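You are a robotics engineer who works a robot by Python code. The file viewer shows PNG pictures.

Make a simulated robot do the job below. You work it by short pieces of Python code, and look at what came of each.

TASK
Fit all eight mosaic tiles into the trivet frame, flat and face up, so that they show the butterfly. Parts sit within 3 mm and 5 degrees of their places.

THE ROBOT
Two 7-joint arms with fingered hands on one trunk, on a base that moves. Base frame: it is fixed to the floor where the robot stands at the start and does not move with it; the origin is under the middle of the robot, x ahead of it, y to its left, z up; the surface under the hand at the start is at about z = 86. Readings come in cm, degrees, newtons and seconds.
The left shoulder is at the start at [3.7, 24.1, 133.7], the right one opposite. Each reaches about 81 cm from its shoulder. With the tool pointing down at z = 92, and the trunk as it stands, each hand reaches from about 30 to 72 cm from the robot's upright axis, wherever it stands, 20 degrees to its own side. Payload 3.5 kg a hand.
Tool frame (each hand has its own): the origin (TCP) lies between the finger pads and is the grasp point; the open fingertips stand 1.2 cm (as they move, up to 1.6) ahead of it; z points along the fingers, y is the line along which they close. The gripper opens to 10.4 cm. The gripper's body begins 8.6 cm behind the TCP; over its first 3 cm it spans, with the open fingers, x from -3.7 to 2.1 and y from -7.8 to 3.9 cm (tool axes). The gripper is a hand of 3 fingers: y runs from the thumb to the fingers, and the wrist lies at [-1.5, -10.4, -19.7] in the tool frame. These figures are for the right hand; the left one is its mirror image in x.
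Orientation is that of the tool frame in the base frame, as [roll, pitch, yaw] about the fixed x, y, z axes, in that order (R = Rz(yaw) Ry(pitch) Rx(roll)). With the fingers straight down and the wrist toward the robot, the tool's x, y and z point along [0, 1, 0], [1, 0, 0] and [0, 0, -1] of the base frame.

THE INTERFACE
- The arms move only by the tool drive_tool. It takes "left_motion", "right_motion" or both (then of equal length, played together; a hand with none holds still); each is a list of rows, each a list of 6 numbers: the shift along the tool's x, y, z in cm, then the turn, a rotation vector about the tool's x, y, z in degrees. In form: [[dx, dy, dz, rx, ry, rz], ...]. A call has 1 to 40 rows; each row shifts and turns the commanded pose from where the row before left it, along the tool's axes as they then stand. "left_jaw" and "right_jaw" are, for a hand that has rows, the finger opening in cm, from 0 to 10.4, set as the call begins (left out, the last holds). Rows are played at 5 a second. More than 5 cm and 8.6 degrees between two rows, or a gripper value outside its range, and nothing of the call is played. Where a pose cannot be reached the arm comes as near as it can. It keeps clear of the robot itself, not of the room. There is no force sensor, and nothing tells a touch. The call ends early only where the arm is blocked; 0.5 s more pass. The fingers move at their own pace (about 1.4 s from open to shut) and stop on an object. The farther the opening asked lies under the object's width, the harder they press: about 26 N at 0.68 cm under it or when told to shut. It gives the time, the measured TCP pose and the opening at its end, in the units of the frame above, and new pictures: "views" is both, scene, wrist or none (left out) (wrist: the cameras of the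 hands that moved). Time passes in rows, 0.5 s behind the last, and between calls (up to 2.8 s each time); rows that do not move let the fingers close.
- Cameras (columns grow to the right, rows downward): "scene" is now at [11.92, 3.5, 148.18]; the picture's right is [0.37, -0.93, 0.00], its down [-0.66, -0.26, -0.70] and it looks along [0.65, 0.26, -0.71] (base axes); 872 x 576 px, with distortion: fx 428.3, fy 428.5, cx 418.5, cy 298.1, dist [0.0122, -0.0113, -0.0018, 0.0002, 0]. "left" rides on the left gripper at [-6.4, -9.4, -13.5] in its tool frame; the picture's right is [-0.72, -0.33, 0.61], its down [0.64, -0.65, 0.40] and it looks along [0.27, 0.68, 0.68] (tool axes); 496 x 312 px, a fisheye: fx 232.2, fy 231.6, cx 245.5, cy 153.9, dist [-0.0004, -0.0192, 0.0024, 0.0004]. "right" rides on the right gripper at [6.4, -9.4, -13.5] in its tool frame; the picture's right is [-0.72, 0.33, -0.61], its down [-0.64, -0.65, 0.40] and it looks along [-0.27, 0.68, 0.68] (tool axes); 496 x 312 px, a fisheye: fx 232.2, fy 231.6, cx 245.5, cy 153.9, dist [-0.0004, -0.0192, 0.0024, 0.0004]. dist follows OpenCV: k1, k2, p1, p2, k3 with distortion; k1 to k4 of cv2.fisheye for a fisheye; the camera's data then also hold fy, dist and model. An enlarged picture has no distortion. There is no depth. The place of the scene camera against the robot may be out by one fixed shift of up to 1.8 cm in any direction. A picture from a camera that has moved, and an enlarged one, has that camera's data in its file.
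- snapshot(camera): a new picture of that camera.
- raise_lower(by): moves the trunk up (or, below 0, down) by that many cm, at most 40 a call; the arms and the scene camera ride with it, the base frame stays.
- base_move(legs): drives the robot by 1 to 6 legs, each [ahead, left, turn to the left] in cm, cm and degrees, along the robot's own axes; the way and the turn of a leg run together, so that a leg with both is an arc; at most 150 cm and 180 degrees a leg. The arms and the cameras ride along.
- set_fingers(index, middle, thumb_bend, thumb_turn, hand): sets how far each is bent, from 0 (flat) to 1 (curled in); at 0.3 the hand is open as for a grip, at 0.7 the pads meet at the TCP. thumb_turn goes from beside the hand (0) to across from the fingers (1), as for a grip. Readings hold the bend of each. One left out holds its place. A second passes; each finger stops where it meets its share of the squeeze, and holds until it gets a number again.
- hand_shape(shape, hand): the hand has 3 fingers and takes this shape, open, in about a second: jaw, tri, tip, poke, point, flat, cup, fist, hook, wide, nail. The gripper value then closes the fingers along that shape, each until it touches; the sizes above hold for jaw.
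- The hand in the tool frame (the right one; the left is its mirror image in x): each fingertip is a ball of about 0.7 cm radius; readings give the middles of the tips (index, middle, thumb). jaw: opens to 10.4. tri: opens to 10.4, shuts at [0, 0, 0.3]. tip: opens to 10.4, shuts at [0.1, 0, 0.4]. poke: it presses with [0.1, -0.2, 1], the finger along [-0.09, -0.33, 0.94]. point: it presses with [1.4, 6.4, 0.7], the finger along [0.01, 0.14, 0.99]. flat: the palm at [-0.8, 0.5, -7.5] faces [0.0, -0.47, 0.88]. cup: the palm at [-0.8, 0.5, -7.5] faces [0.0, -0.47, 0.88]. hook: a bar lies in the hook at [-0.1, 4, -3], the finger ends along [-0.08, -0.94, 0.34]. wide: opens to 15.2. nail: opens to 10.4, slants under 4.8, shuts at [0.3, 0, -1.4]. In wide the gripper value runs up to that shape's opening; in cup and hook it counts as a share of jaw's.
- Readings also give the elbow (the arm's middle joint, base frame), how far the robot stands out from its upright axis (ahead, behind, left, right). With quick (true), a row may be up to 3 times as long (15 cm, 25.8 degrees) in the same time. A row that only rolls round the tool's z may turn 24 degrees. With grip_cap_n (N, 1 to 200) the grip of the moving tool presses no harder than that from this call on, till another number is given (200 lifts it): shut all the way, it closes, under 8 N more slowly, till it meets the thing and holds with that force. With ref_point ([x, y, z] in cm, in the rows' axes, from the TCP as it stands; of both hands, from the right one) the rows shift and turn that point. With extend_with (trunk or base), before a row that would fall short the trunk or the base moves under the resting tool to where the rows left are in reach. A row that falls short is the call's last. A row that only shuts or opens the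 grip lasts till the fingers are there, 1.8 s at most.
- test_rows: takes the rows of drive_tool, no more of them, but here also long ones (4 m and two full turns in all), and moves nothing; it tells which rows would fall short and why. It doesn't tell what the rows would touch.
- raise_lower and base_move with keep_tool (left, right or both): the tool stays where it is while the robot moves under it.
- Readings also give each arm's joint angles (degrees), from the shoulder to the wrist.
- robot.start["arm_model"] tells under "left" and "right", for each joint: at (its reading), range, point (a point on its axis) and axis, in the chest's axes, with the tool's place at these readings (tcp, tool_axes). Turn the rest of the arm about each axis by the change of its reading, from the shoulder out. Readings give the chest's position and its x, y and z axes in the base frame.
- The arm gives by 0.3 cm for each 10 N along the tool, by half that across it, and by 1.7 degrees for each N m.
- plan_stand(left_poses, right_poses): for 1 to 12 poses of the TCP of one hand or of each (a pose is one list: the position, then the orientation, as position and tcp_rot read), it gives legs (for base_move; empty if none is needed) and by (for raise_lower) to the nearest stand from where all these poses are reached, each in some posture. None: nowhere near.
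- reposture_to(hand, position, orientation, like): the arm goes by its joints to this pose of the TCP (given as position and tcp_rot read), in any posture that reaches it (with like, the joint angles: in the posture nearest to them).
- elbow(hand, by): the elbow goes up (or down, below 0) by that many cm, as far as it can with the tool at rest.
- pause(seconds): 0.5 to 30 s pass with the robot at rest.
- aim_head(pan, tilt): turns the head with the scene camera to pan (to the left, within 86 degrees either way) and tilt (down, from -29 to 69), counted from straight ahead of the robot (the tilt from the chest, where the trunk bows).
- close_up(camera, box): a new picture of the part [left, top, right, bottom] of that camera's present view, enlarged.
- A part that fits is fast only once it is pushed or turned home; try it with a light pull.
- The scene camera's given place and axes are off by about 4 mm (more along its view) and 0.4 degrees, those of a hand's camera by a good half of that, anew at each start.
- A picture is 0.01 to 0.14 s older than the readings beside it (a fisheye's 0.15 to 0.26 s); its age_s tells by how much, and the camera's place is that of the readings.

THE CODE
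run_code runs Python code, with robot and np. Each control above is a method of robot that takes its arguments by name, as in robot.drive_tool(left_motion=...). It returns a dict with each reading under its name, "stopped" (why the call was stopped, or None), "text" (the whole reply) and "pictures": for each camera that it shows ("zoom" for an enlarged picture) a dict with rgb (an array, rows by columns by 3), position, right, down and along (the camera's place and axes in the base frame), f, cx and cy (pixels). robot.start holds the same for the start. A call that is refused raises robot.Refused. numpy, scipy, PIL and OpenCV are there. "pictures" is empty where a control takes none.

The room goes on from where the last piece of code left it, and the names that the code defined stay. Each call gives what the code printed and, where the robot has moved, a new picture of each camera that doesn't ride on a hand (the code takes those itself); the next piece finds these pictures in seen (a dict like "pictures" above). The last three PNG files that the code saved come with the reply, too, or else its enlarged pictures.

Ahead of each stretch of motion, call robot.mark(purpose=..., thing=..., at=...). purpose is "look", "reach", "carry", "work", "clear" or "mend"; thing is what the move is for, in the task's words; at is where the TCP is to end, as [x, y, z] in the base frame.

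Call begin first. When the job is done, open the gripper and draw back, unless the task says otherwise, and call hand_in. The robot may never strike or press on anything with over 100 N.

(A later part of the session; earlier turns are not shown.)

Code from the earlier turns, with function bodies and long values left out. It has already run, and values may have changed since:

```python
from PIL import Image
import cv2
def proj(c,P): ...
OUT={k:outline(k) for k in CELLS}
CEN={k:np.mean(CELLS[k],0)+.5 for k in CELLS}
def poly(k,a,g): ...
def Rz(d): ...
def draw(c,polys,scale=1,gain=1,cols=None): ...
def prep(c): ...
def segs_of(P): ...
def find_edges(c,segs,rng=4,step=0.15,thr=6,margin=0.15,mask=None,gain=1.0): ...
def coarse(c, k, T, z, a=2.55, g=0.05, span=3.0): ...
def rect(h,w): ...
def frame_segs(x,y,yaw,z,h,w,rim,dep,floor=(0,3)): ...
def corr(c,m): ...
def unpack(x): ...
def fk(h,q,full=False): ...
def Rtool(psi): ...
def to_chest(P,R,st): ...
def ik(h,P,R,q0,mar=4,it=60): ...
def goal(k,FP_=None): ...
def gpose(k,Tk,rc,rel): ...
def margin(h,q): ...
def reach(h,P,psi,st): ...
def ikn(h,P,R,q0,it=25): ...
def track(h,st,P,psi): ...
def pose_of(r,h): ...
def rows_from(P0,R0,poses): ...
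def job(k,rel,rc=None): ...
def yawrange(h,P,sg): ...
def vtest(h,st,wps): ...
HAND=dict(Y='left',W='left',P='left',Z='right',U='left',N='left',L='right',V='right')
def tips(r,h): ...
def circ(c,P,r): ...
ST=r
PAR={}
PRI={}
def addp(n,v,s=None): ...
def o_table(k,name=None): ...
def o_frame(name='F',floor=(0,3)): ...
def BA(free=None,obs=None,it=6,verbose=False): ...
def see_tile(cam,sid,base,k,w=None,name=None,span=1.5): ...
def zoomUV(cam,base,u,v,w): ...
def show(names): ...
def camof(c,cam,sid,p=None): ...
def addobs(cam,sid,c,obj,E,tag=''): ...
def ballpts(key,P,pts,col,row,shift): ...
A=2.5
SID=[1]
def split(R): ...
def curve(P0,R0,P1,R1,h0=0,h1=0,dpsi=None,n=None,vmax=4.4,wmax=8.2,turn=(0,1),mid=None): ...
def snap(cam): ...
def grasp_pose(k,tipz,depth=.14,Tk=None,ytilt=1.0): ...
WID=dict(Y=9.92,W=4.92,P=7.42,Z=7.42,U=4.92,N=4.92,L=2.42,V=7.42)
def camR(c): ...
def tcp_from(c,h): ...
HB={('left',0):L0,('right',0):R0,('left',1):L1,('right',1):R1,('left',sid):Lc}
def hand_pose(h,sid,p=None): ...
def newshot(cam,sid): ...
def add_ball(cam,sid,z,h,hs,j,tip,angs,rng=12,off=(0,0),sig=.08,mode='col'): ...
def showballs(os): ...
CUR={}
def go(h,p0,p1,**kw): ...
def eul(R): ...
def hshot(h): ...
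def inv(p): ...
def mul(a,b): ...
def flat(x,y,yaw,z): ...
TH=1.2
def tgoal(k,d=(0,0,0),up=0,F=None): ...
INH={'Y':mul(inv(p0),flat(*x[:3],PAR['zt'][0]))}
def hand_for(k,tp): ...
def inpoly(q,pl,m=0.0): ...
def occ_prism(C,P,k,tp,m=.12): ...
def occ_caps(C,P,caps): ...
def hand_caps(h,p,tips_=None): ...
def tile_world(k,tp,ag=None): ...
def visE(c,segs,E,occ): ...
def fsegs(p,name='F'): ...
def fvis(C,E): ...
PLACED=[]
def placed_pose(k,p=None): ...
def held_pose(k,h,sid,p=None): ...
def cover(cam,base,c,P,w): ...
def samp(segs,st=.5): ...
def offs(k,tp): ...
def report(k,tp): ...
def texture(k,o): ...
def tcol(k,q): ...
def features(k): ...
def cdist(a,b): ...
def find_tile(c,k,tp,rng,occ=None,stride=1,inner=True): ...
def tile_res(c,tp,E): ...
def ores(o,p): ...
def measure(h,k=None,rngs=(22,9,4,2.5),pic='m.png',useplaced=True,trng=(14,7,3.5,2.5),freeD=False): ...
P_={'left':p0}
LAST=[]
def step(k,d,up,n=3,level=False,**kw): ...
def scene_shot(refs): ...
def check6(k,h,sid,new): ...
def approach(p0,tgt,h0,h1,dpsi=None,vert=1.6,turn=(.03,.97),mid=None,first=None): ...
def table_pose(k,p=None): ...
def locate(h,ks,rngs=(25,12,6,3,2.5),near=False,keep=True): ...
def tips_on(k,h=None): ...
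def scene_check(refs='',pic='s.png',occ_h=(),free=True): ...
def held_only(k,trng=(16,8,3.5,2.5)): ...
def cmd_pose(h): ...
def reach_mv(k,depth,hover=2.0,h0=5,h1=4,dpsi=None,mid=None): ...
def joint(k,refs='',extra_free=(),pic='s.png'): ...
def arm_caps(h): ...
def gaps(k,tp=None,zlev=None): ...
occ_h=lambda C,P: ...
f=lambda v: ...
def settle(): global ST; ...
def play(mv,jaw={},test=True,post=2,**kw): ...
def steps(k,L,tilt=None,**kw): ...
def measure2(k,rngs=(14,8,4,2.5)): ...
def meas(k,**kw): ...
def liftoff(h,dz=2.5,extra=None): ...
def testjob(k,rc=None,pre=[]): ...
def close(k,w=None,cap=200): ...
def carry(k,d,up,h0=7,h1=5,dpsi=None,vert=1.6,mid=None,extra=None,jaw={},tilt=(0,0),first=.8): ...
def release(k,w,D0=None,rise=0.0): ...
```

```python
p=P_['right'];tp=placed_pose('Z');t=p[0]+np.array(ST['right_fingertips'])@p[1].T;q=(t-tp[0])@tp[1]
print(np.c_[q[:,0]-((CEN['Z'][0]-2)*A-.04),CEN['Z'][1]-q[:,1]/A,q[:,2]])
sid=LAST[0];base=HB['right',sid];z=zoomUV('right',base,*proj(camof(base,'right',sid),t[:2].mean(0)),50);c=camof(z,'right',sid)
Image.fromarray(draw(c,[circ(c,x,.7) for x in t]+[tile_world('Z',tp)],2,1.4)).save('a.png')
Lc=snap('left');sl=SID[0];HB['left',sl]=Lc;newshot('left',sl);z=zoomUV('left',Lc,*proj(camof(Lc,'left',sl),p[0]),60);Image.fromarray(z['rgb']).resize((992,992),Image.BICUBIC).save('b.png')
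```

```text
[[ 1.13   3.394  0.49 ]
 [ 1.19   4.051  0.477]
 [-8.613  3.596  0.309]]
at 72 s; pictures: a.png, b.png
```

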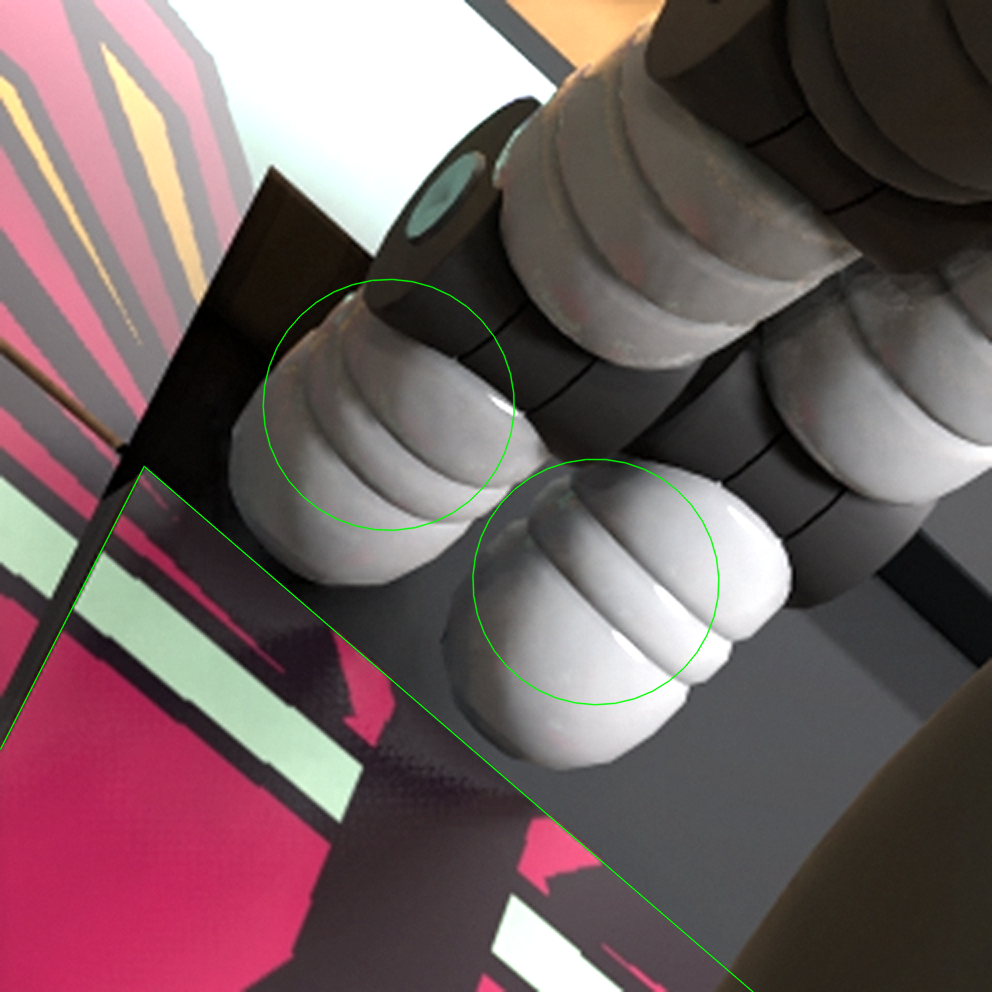

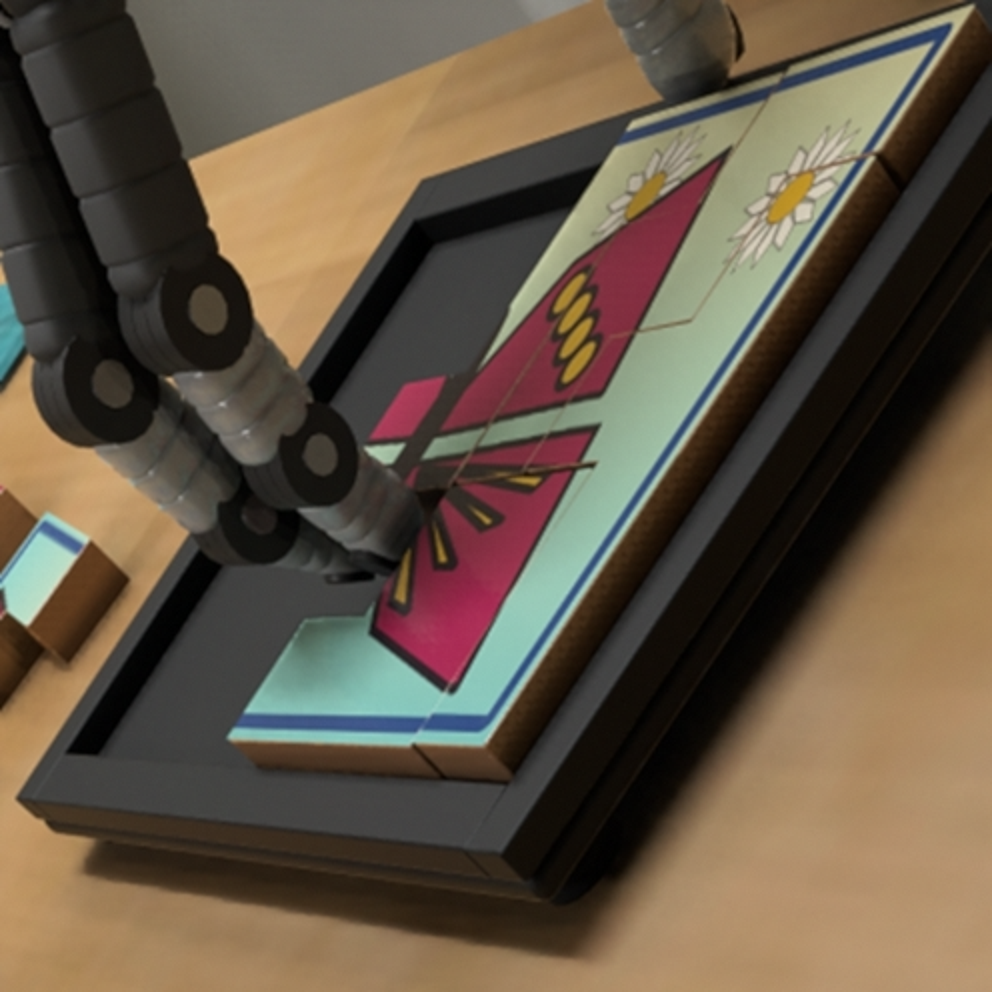

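```python
def remeas(h,k=None):
    for kk in PLACED:PRI['D'+kk]=(PAR['D'+kk].copy(),np.array([.15,.15,1.]))
    sid,p,new=measure(h,None,freeD=True,rngs=(14,10,6,3));P_[h]=p;LAST[:]=[sid,new]
    for kk in PLACED:del PRI['D'+kk]
    print({kk:PAR['D'+kk] for kk in PLACED})
    if k:check6(k,h,sid,new)
p=P_['right'];robot.mark(purpose='work',thing='mosaic tile Z (push it home against the near rim)',at=(p[0]+[-.4,0,0]).round(1).tolist())
play({'right':(p,[(p[0]+Rz(3.9)@[-.22,0,0.02],p[1]),(p[0]+Rz(3.9)@[-.42,0.02,0.03],p[1])])});remeas('right','Z')
```

```text
right 4 rows; stopped None read [57.18 29.75 88.85] read-aim [-0.001 -0.1   -0.154] [0.015 0.26  0.073] w 7.78 [[0.57, 4.7, 0.4], [-1.07, 4.77, 0.41], [0.02, -4.8, 0.25]] [67.6, 11.2, -115.9, 103.3, 14.8, -64.6, 92.9] chest z 133.85
right 46 true [57.101 29.751 88.987] [178.288  -0.202  93.829] -aim [-0.08  -0.098 -0.018] [0.031 0.048 0.201] res {'DZ': (271, 0.17), 'DY': (260, 0.12), 'DW': (420, 0.2), 'F': (246, 0.39), 'DP': (115, 0.27)}
{'Y': array([-0.031,  0.063,  0.225]), 'W': array([0.004, 0.045, 0.729]), 'P': array([0.051, 0.115, 0.219]), 'Z': array([0.107, 0.024, 0.203])}
  free fit Z 271 0.1
  tile off its place (far,left,up) [ 0.119  0.018 -0.018] turn [-0.044 -0.028  0.203] bottom over floor -0.02 -0.01
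at 73 s; pictures: scene, m.png
```

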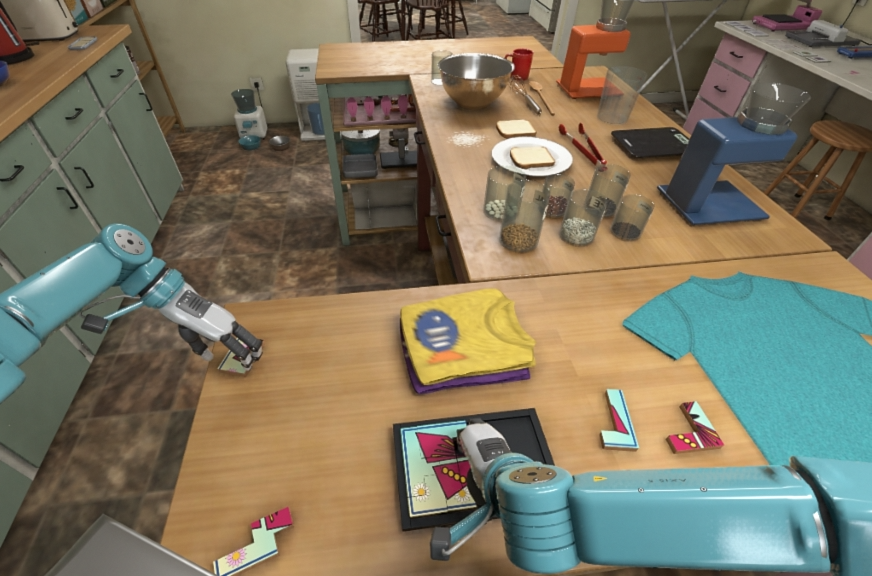

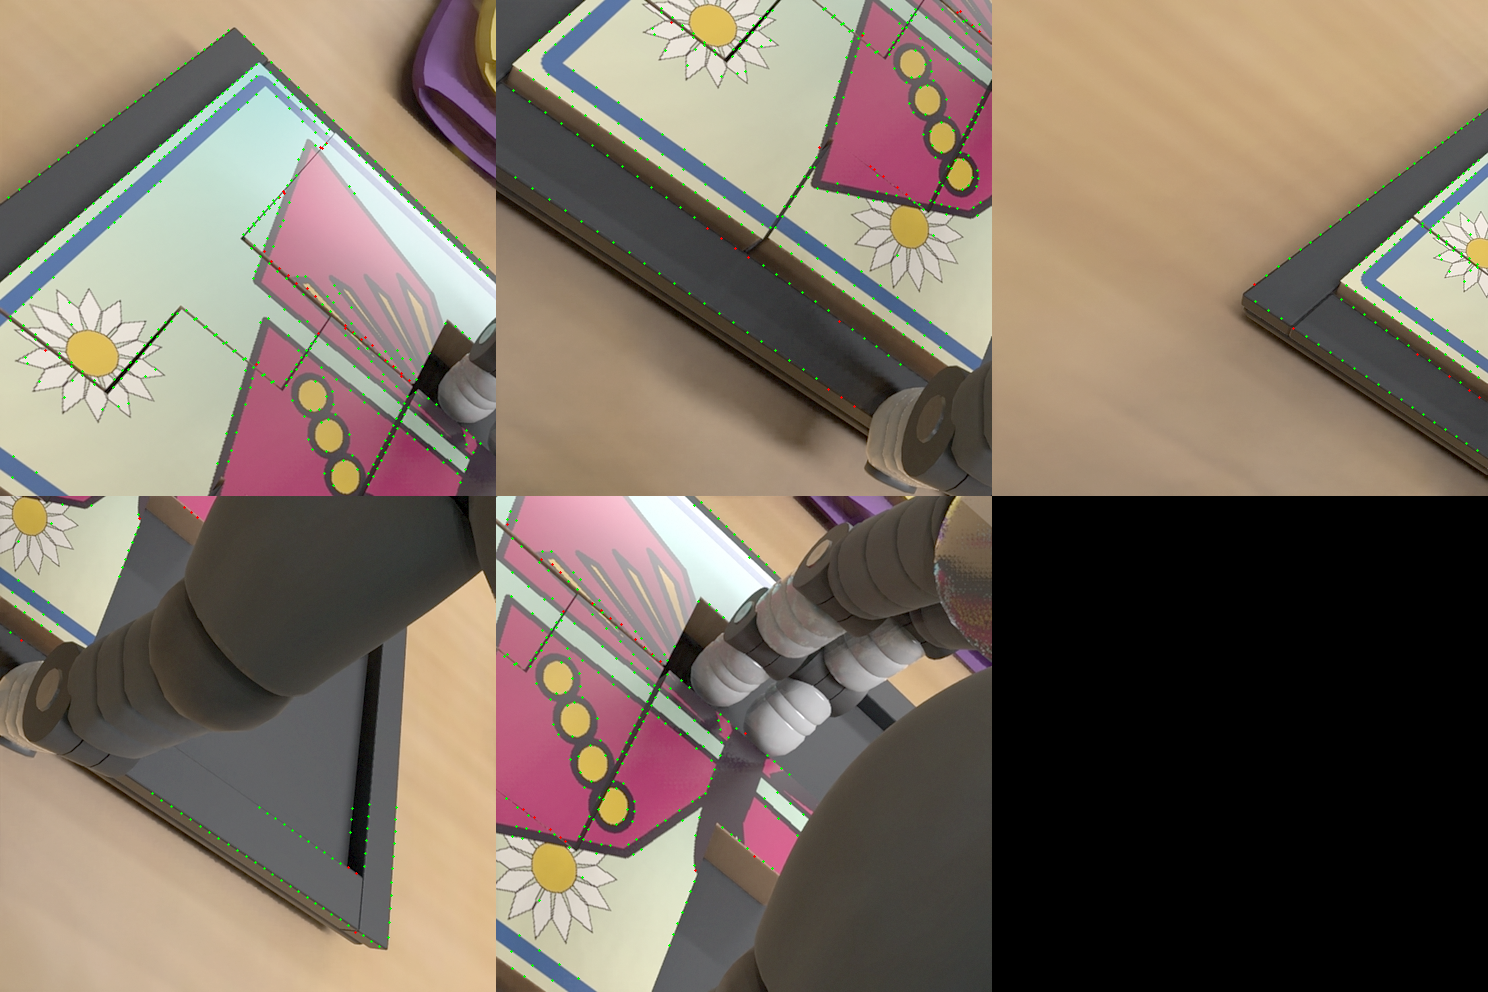

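```python
p=P_['right'];play({'right':(p,[(p[0]+Rz(3.9)@[-.1,0,-.12],p[1]),(p[0]+Rz(3.9)@[-.19,0.02,-.2],p[1])])});remeas('right','Z')
```

```text
right 4 rows; stopped None read [57.02 29.8  88.75] read-aim [ 0.11   0.042 -0.037] [-0.016  0.212 -0.128] w 7.77 [[0.57, 4.7, 0.4], [-1.07, 4.77, 0.41], [0.02, -4.8, 0.25]] [67.4, 11.3, -116.0, 103.5, 14.4, -64.8, 93.1] chest z 133.85
right 47 true [56.931 29.775 88.915] [178.185  -0.123  93.774] -aim [0.021 0.016 0.128] [-0.072 -0.107 -0.056] res {'DZ': (289, 0.17), 'DY': (296, 0.11), 'DW': (466, 0.19), 'F': (250, 0.3), 'DP': (164, 0.23)}
{'Y': array([-0.031,  0.064,  0.182]), 'W': array([0.004, 0.049, 0.688]), 'P': array([0.05 , 0.121, 0.265]), 'Z': array([-0.017,  0.045,  0.014])}
  free fit Z 289 0.1
  tile off its place (far,left,up) [-0.009  0.04  -0.013] turn [-0.006 -0.006  0.019] bottom over floor -0.01 -0.01
at 74 s; pictures: scene, m.png
```

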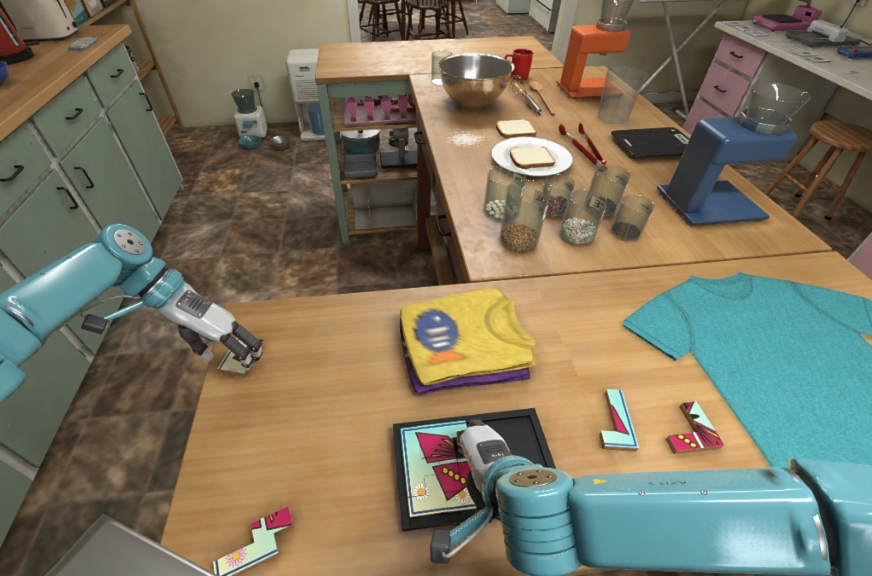

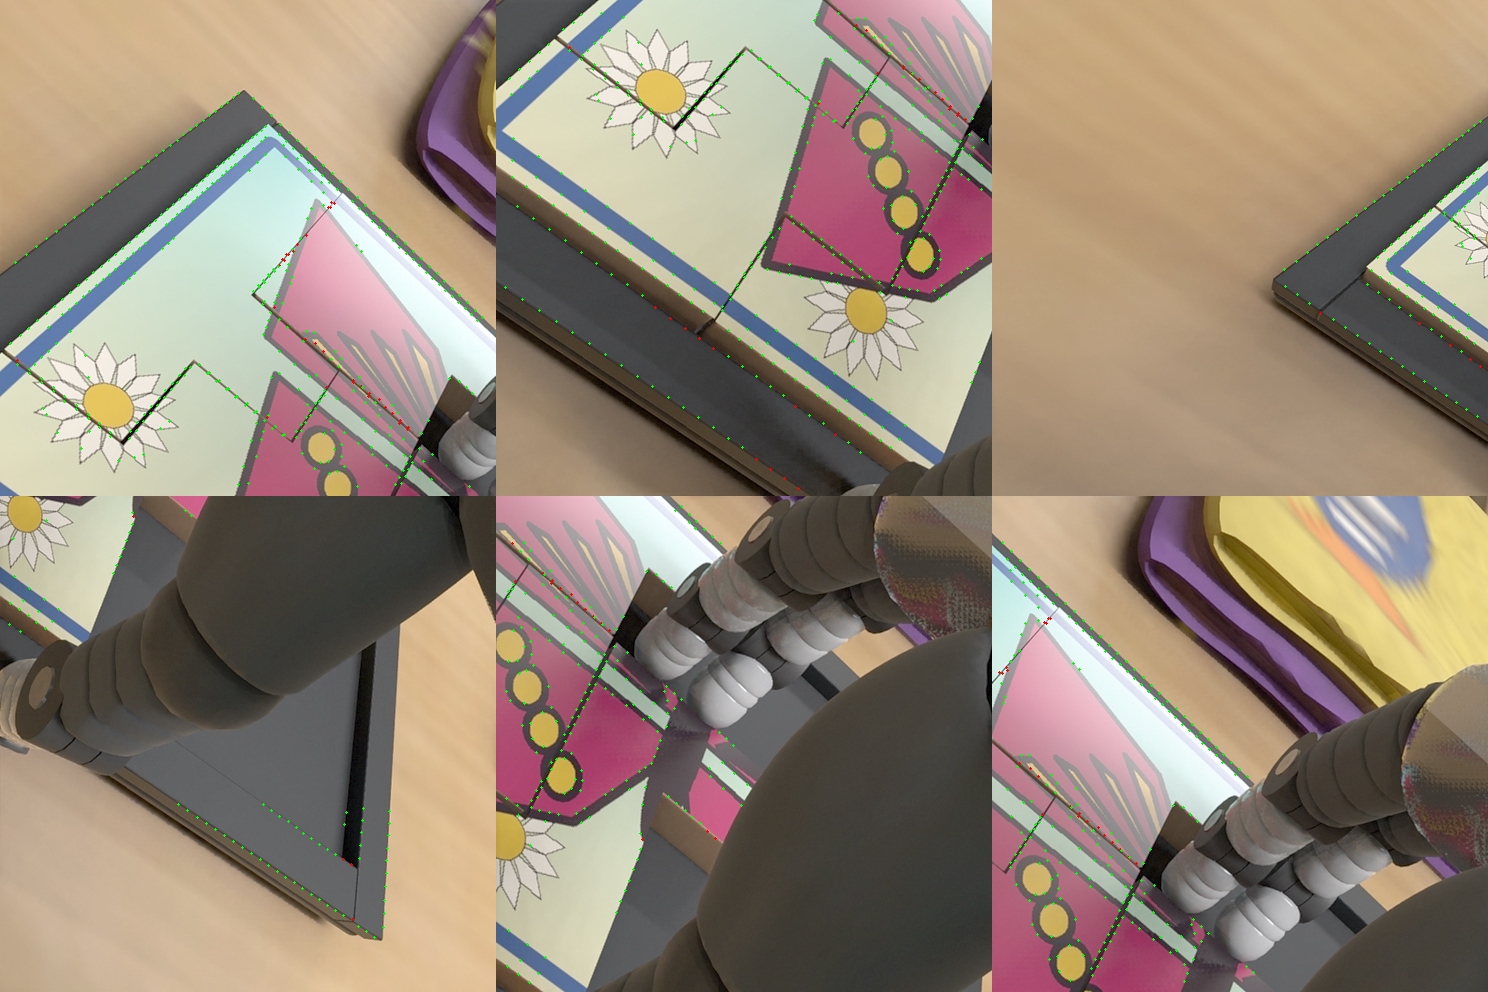

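```python
sid,p0,new=locate('left','U');tips_on('U')
G=grasp_pose('U',[.38,.41,.31],0.08);p=P_['right']
robot.mark(purpose='reach',thing='mosaic tile U (left hand; the right hand lifts off tile Z)',at=G[0].round(1).tolist())
mv=go('left',P_['left'],G,n=4);mv['right']=(p,[(p[0]+[.15,0,.5],p[1]),(p[0]+[.2,0,1.6],p[1]),(p[0]+[.2,0,2.8],p[1])])
play(mv);P_['right']=CUR['right']
sid,p0,new=locate('left','U',rngs=(14,6,3,2.5),near=True);tips_on('U')
```

```text
left 47 true [78.911 67.897 89.588] [179.188  -1.092 -14.559] sd [0.08  0.054 0.03  0.14  0.199 0.153] -aim [-0.2    0.083 -0.01 ] [-0.107 -0.043 -0.068] [('U', 110, 103, 0.14)]
  tips (row, col, over the top): [[2.56, 6.92, 2.13], [2.53, 6.23, 2.1], [5.55, 6.68, 2.1]]
left 6 rows; stopped None read [79.53 67.73 87.33] read-aim [ 0.419 -0.084 -0.088] [ 0.121 -0.008 -0.006] w 5.96 [[-0.58, 3.62, 0.35], [1.14, 3.71, 0.41], [0.02, -3.84, 0.29]] [31.6, 49.6, -24.3, 42.1, 94.8, -83.1, -112.2] chest z 133.85
right 6 rows; stopped None read [57.31 29.81 91.65] read-aim [ 0.179  0.035 -0.065] [-0.449  0.386  0.026] w 7.72 [[0.57, 4.7, 0.4], [-1.13, 4.63, 0.39], [0.02, -4.8, 0.25]] [70.1, 11.8, -113.8, 107.5, 17.9, -68.1, 91.4] chest z 133.85
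left 48 true [79.251 67.753 87.347] [179.512  -0.935 -14.567] sd [0.067 0.044 0.033 0.126 0.19  0.144] -aim [ 0.139 -0.06  -0.071] [ 0.246  0.027 -0.071] [('U', 113, 105, 0.13)]
  tips (row, col, over the top): [[2.54, 6.77, -0.13], [2.51, 6.09, -0.16], [5.53, 6.53, -0.12]]
at 75 s; pictures: scene, l.png
```

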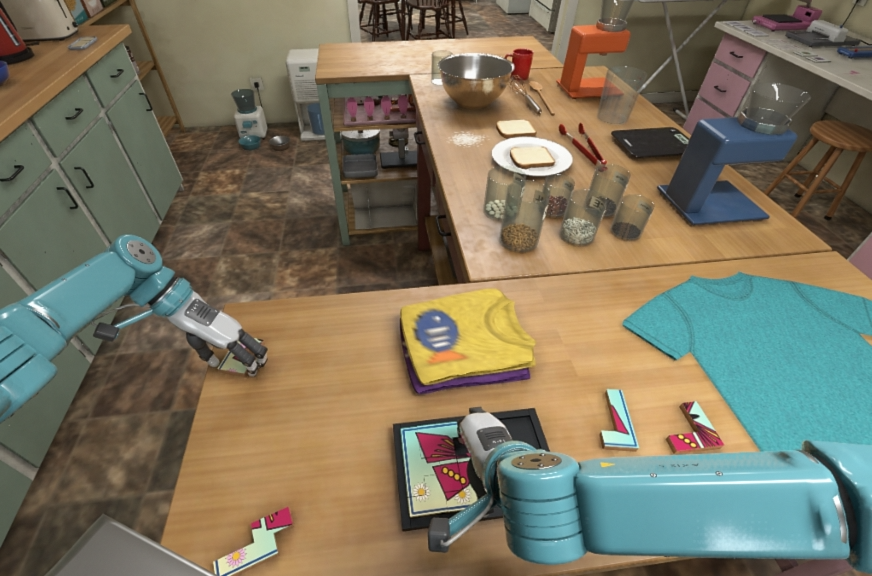

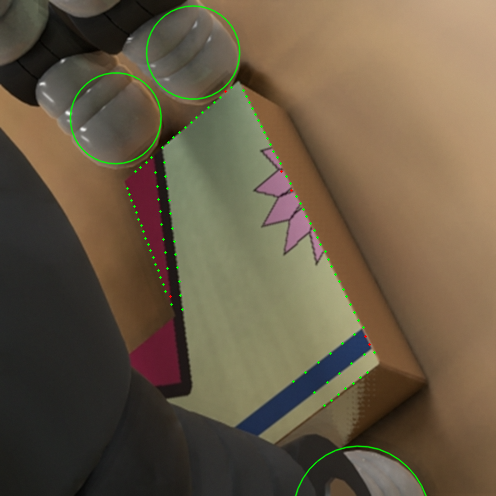

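```python
GL,mvR=reach_mv('L',.0,hover=2.2,h0=4,h1=4)
INH['U']=mul(inv(P_['left']),table_pose('U'))
robot.mark(purpose='reach',thing='mosaic tile L (right hand; the left hand closes on tile U)',at=GL[0].round(1).tolist())
r=play({**mvR,'left':(P_['left'],[P_['left']])},jaw={'left':WID['U']-.55,'right':3.4},grip_cap_n=200)
held_only('U')
SC=scene_check('N')
```

```text
L [67.125  4.933 87.498] [178.819   1.023  -7.511] 17 [92.5, 93.3, 93.8, 94.1, 94.3, 94.4, 94.5, 94.4, 94.3, 94.1, 93.8, 93.3, 92.7, 92.0, 91.3, 90.3, 89.7]
right 19 rows; stopped None read [67.1   4.86 89.61] read-aim [-0.025 -0.073 -0.088] [-0.147 -0.206  0.113] w 3.33 [[0.58, 2.4, 0.44], [-1.08, 2.4, 0.42], [0.03, -2.49, 0.28]] [63.6, -1.6, -86.3, 40.6, 34.1, -91.7, 122.6] chest z 133.82
left 19 rows; stopped None read [79.53 67.75 87.33] read-aim [ 0.279 -0.003 -0.017] [-0.028 -0.06   0.066] w 4.46 [[-0.52, 2.9, 0.4], [1.08, 2.94, 0.42], [-0.02, -3.22, 0.35]] [31.6, 49.6, -24.3, 42.2, 94.9, -83.1, -112.1] chest z 133.82
  in-hand change [-0.171 -0.013  0.003 -0.259  0.12  -0.566] sd [0.127 0.08  0.118 1.172 0.624 0.263] 81 76 0.1
  tips on tile [[2.75, 6.73, -0.19], [2.74, 6.09, -0.18], [5.2, 6.55, -0.2]]
frame [59.955 28.993  3.925 87.602] was [59.952 29.014  3.916 87.601]
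  Y [-0.026  0.112  0.012] was [-0.031  0.064  0.182] 0.2
  W [-0.001  0.101  0.518] was [0.004 0.049 0.688] 0.17
  P [0.052 0.154 0.156] was [0.05  0.121 0.265] 0.16
  Z [-0.046  0.094 -0.174] was [-0.017  0.045  0.014] 0.13
at 79 s; pictures: scene, h.png, s.png
```

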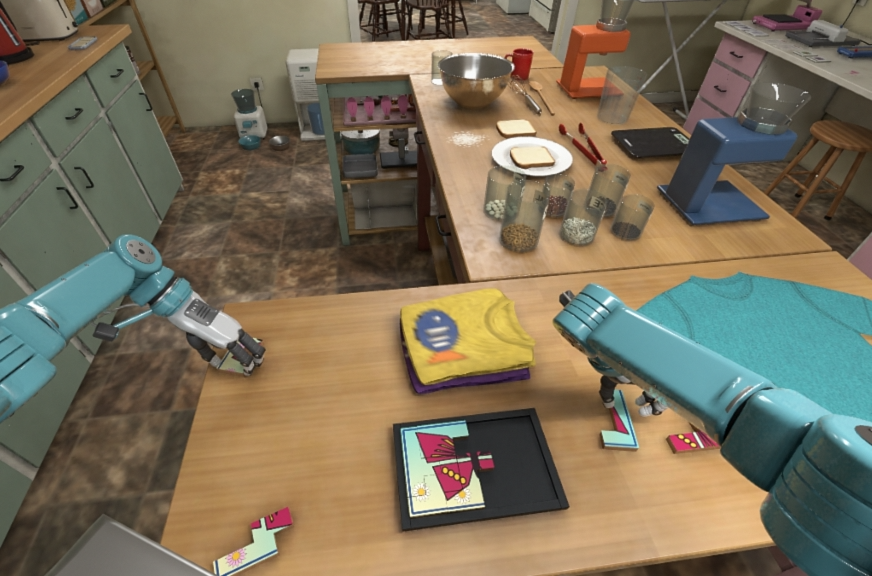

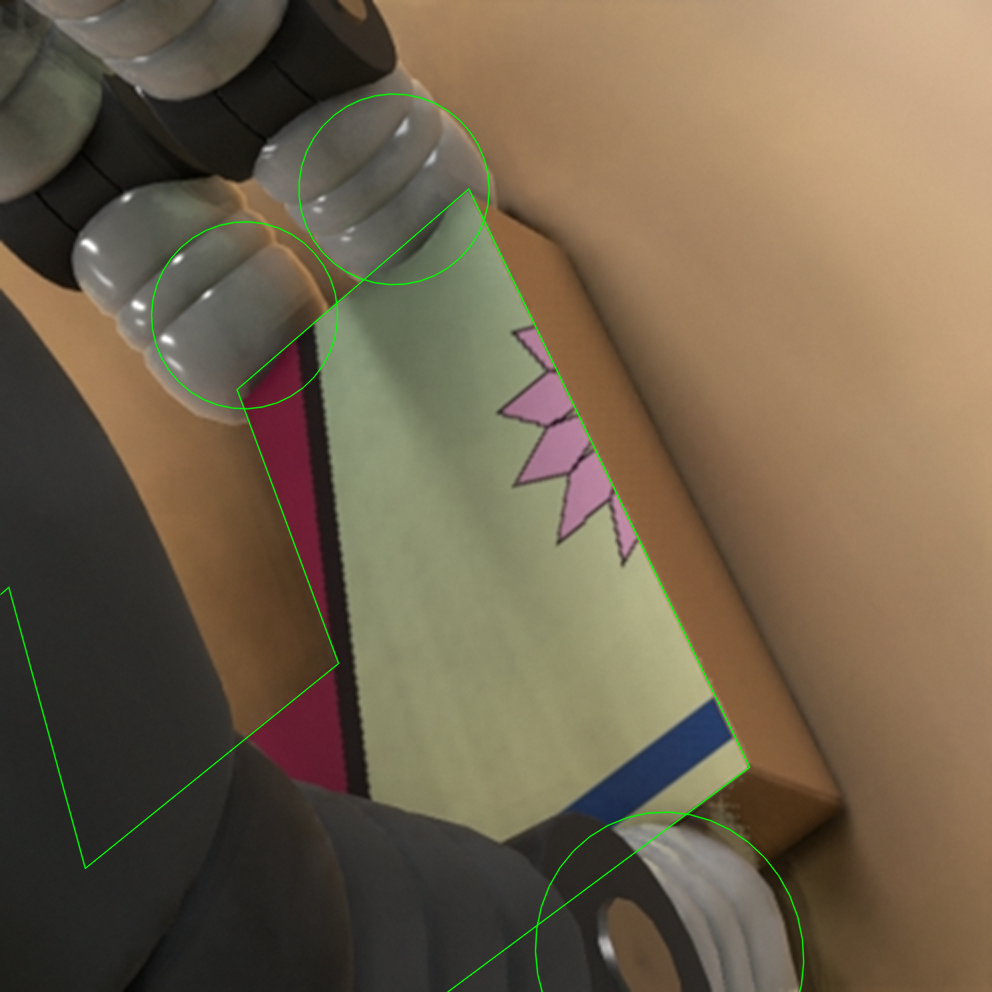

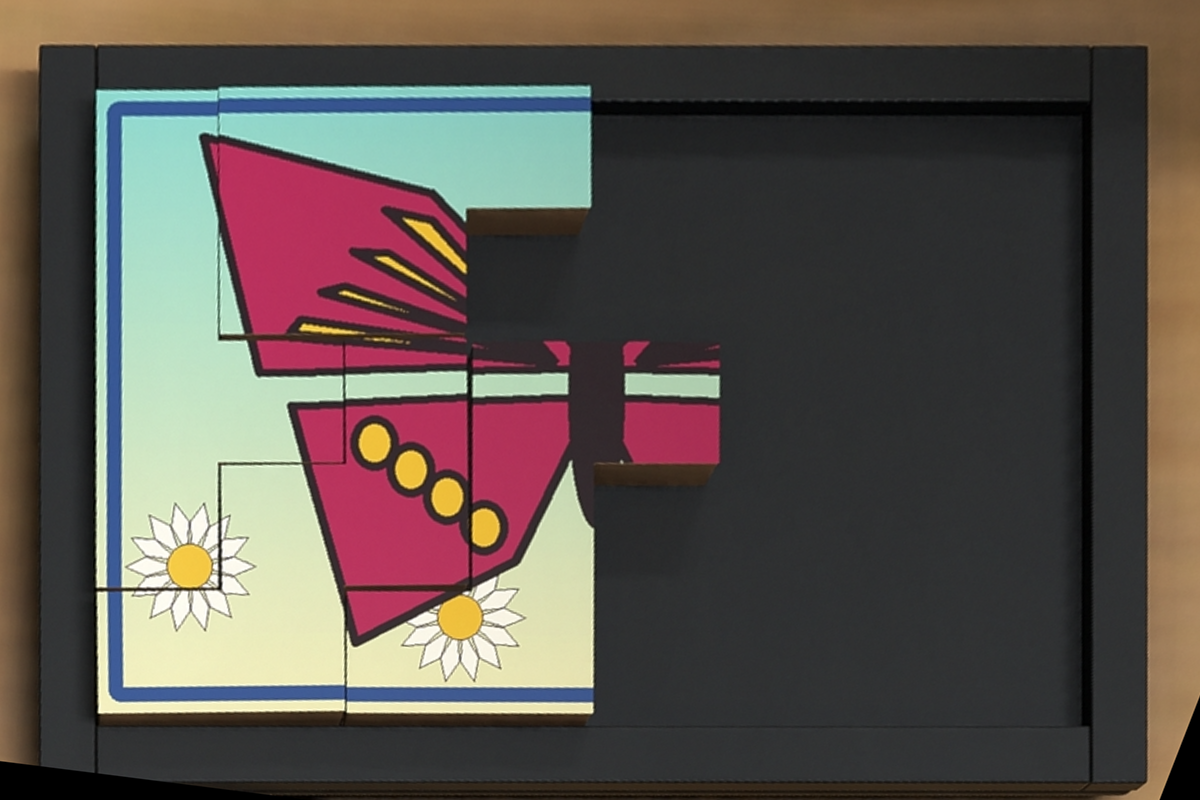

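```python
if carry('U',(-.1,-.3,0),2.3,h0=9,h1=5,tilt=(1.5,0)):meas('U')
```

```text
19 [88.2, 90.1, 92.0, 93.2, 94.0, 94.6, 95.1, 95.4, 95.5, 95.6, 95.5, 95.4, 95.1, 94.6, 93.9, 93.1, 92.2, 91.2, 90.6]
left 21 rows; stopped None read [56.74 22.22 90.62] read-aim [-0.044  0.104 -0.03 ] [-0.094  0.014  0.076] w 4.48 [[-0.52, 2.9, 0.4], [1.08, 2.94, 0.42], [-0.05, -3.12, 0.29]] [44.2, -1.4, -84.2, 86.4, 6.2, -107.8, 106.3] chest z 133.86
left 50 true [56.923 22.205 90.568] [179.506  -2.558  94.452] -aim [ 0.139  0.089 -0.082] [-0.145  0.116  0.033] res {'DZ': (45, 0.13), 'DY': (24, 0.16), 'DW': (79, 0.23), 'F': (328, 0.19)}
  in-hand change [ 0.022  0.024 -0.258 -5.166  0.18  -0.199] sd [0.075 0.048 0.074 0.504 0.392 0.191] 78 72 0.09
  tile off its place (far,left,up) [ 0.064 -0.191  1.955] turn [-3.803  0.307 -0.159] bottom over floor 1.69 2.21
   {'Y': array([-0.014,  0.086,  0.117]), 'W': array([0.022, 0.085, 0.716]), 'P': array([0.052, 0.154, 0.156]), 'Z': array([-0.015,  0.074, -0.08 ])}
  gaps {'rim': 0.128, 'Z': -0.004}
at 85 s; pictures: scene, m.png
```

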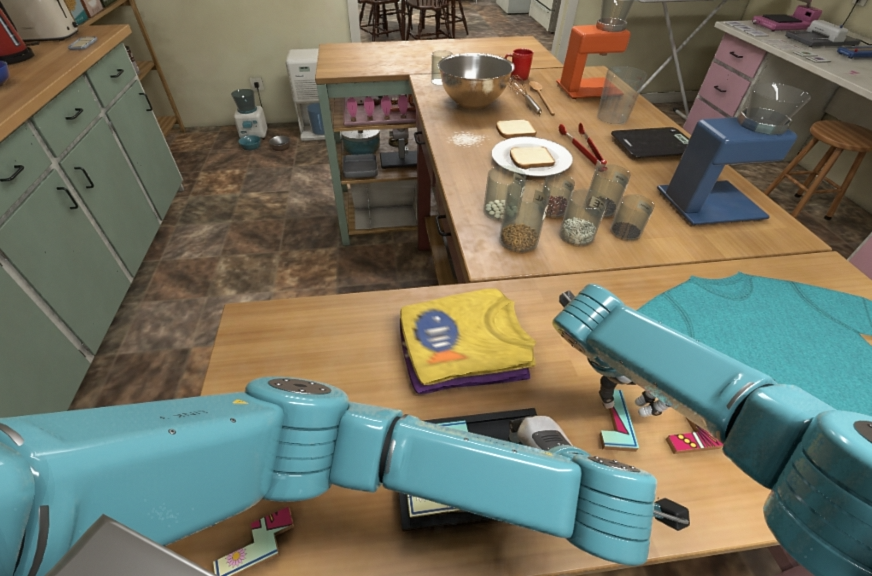

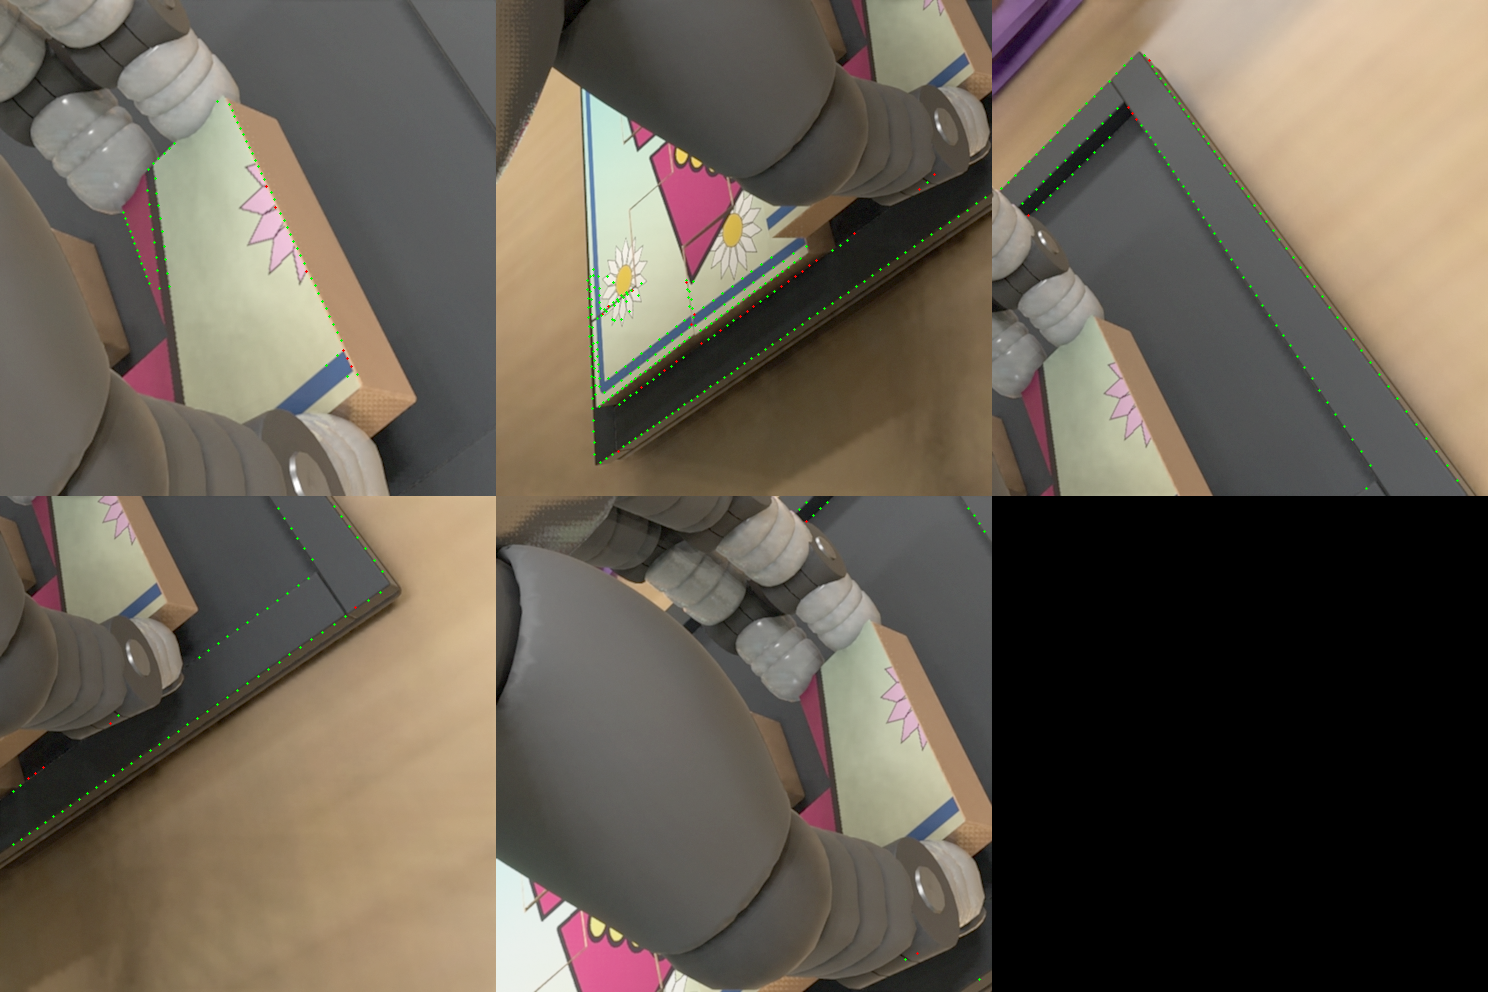

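```python
_caps=hand_caps
def hand_caps(h,p,tips_=None):
    c=_caps(h,p,tips_);return [(a,b,r0*f,r1*f) for (a,b,r0,r1),f in zip(c,[.86,.8,.8,.85,.9,.9,.9,.9,.9])]
def low_segs(k,tp,C=None,idx=None):
    pl=poly(k,*PAR['ag']);P=tp[0]+np.c_[pl,np.full(len(pl),-TH)]@tp[1].T;s=segs_of(P)
    if idx is None:
        idx=[]
        for i,(a,b) in enumerate(s):
            d=(b-a)/np.linalg.norm(b-a);n=np.cross(d,tp[1][:,2]);v=C-a
            if n@v/np.linalg.norm(v)>.22:idx.append(i)
        return idx
    return [s[i] for i in idx]
def refine_held(k,low=True,pic='h.png'):
    h=HAND[k];sid,new=LAST;Hn='H'+k+str(sid);n='S'+h+str(sid);base=HB[h,sid];c0=camof(base,h,sid);occ=lambda C,P:occ_caps(C,P,hand_caps(h,hand_pose(h,sid)))
    Ps=samp(segs_of(tile_world(k,held_pose(k,h,sid))),.3);Ps=Ps[~occ(c0['position'],Ps)];zs=cover(h,base,c0,Ps,83)
    def occ_low(C,P):
        o=occ(C,P)|occ_prism(C,P+(C-P)*.01,k,held_pose(k,h,sid),-1)
        for kk in PLACED:o|=occ_prism(C,P,kk,placed_pose(kk),.1)
        return o|(P[:,2]<PAR['F'][3]+.1)
    for rg in(10,5,3):
        os=[]
        for z in zs:
            c=camof(z,h,sid);tpf=lambda p:held_pose(k,h,sid,p);E=find_tile(c,k,tpf(PAR),rg,occ)
            if len(E[0]):os.append(dict(cam=h,sid=sid,c=z,deps=['M'+h,n,Hn],tp=tpf,E=E,tag=Hn))
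            if low and rg<10:
                idx=low_segs(k,tpf(PAR),c['position']);fn=lambda p,idx=idx:low_segs(k,held_pose(k,h,sid,p),idx=idx)
                if idx:
                    E=visE(c,fn(PAR),find_edges(c,fn(PAR),rg,step=.2,thr=12),occ_low)
                    if len(E[0]):os.append(dict(cam=h,sid=sid,c=z,deps=['M'+h,n,Hn],fn=fn,E=E,tag=Hn))
        d=BA([Hn],os,it=5)
    new[:]=[o for o in new if o['tag']!=Hn]+os;tp=held_pose(k,h,sid);INH[k]=mul(inv(P_[h]),tp);print('  refined sd',d[Hn],[(len(o['E'][0]),float(np.median(abs(ores(o,PAR))).round(2))) for o in os]);report(k,tp);gaps(k)
    ims=[]
    for z in zs[:3]:
        im=np.clip(255*(z['rgb']/255.)**.7,0,255).astype(np.uint8)
        for o in os:
            if o['c'] is z:
                for q,e in zip(o['E'][2],ores(o,PAR)):cv2.circle(im,(int(round(q[0])),int(round(q[1]))),1,(0,255,0) if abs(e)<1.2 else (255,0,0),-1)
        ims.append(im)
    Image.fromarray(np.hstack(ims)).save(pic)
refine_held('U')
```

```text
refined sd [0.011 0.009 0.018 0.128 0.152 0.067] [(88, 0.24), (22, 0.95), (7, 1.49), (6, 0.03)]
  tile off its place (far,left,up) [ 0.135 -0.124  1.852] turn [-3.366  0.085 -0.039] bottom over floor 1.63 2.07
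  gaps {'rim': 0.211, 'Z': -0.074}
at 85 s; pictures: h.png
```

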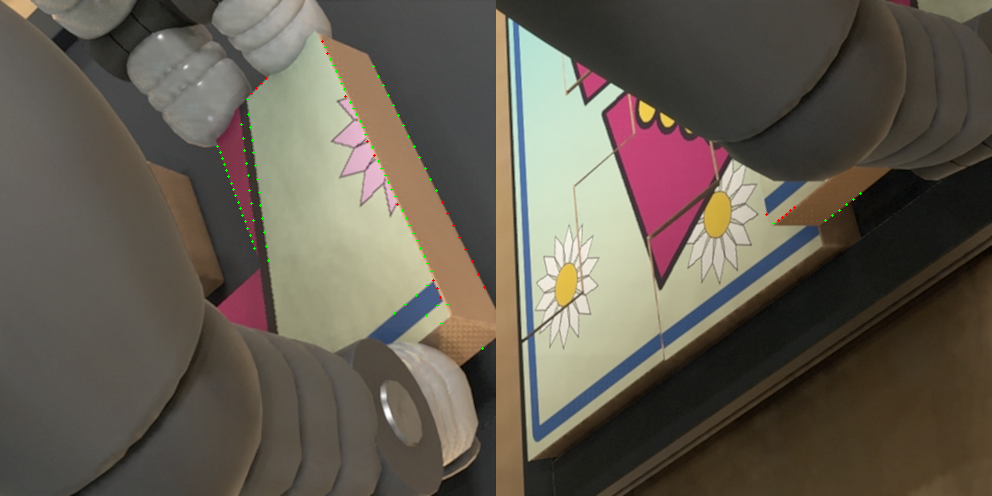

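```python
refine_held('U',low=False)
sid,new=LAST;print(PAR['HU%d'%sid])
tp=held_pose('U','left',sid);o=[o for o in new if o['tag'].startswith('HU')][-1]
base=HB['left',sid];z=zoomUV('left',base,*proj(camof(base,'left',sid),tile_world('U',tp)[np.argmin(np.linalg.norm(OUT['U']-[5,4],axis=1))]),40);c=camof(z,'left',sid)
Image.fromarray(draw(c,[tile_world('U',tp),tile_world('U',tp)-tp[1][:,2]*TH,tile_world('Z',placed_pose('Z'))],2,1.4)).save('a.png')
```

```text
refined sd [0.017 0.012 0.024 0.118 0.157 0.07 ] [(93, 0.14), (7, 0.09)]
  tile off its place (far,left,up) [ 0.048 -0.202  1.971] turn [-3.926  0.433 -0.1  ] bottom over floor 1.7 2.24
  gaps {'rim': 0.113, 'Z': 0.019}
[ 0.005  0.014 -0.242 -5.289  0.307 -0.141]
at 85 s; pictures: h.png, a.png
```

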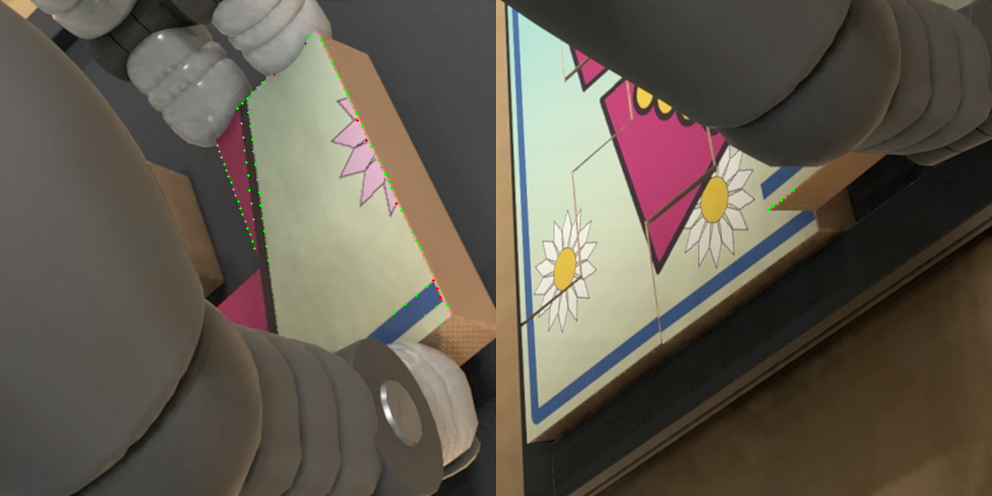

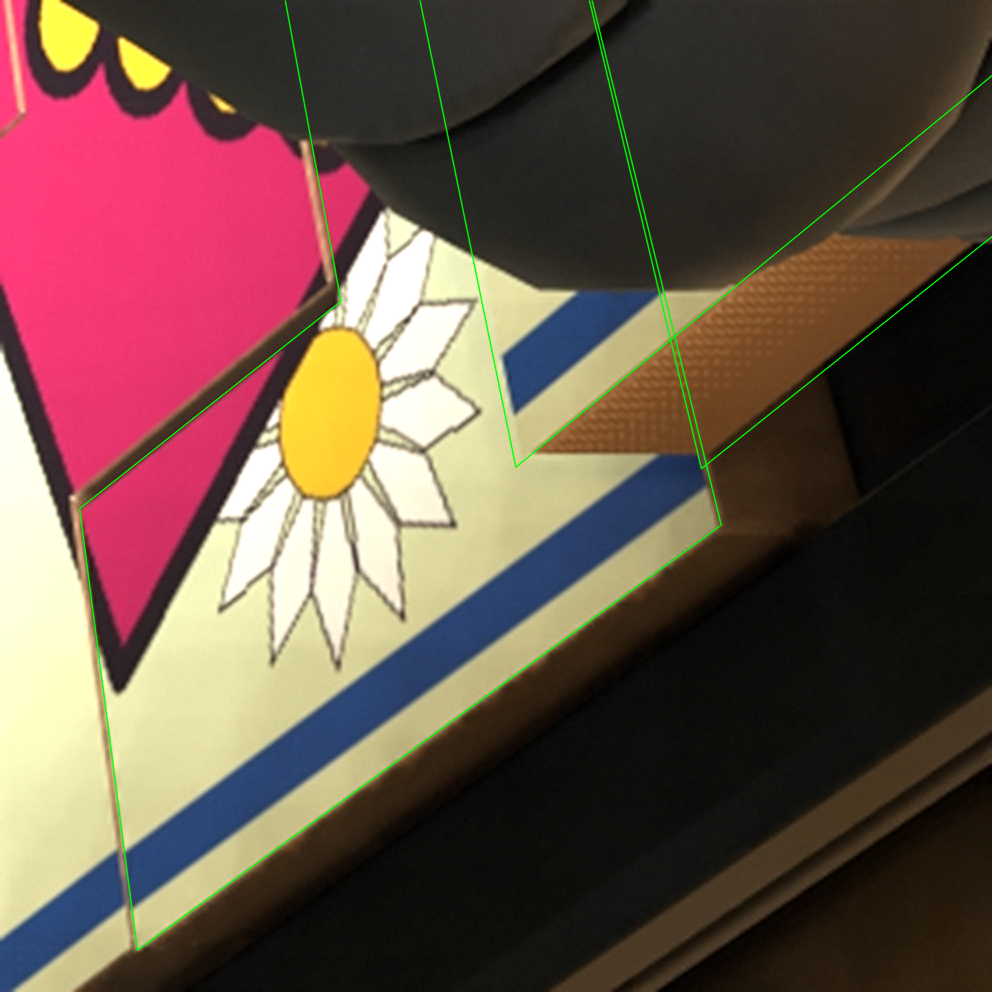

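```python
robot.mark(purpose='carry',thing='mosaic tile U',at=hand_for('U',tgoal('U',up=.3))[0].round(1).tolist())
steps('U',[((-.07,-.08,0),1.55),((-.07,-.04,0),.95)],tilt=(-.5,0))
meas('U');refine_held('U',low=False)
```

```text
move [-0.125  0.137 -1.174] [ 3.447 -0.197  0.102]
left 4 rows; stopped None read [56.73 22.31 89.44] read-aim [-0.068 -0.032  0.046] [ 0.039 -0.232 -0.214] w 4.48 [[-0.52, 2.9, 0.4], [1.08, 2.94, 0.42], [-0.05, -3.12, 0.29]] [46.6, -3.6, -88.0, 81.6, 10.2, -107.7, 107.8] chest z 133.83
  dq [ 2.4 -2.2 -3.8 -4.8  4.   0.1  1.5]
left 51 true [56.8   22.315 89.489] [178.839  -6.127  94.494] -aim [ 0.001 -0.027  0.095] [ 0.163 -0.184 -0.116] res {'DZ': (52, 0.16), 'DY': (40, 0.19), 'DW': (88, 0.24), 'F': (326, 0.26)}
  in-hand change [-0.007 -0.005  0.014 -0.151  0.077 -0.021] sd [0.025 0.021 0.035 0.174 0.24  0.113] 99 94 0.11
  tile off its place (far,left,up) [-0.071 -0.07   1.065] turn [-0.501 -0.117 -0.139] bottom over floor 1.03 1.1
   {'Y': array([-0.018,  0.069,  0.124]), 'W': array([0.019, 0.07 , 0.71 ]), 'P': array([0.052, 0.154, 0.156]), 'Z': array([-0.02 ,  0.069, -0.104])}
  gaps {'rim': 0.002, 'Z': 0.117}
  refined sd [0.016 0.014 0.023 0.117 0.153 0.073] [(93, 0.13), (7, 0.02)]
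  tile off its place (far,left,up) [-0.062 -0.062  1.042] turn [-0.634 -0.181 -0.125] bottom over floor 0.99 1.09
  gaps {'rim': 0.014, 'Z': 0.107}
at 86 s; pictures: scene, m.png, h.png
```

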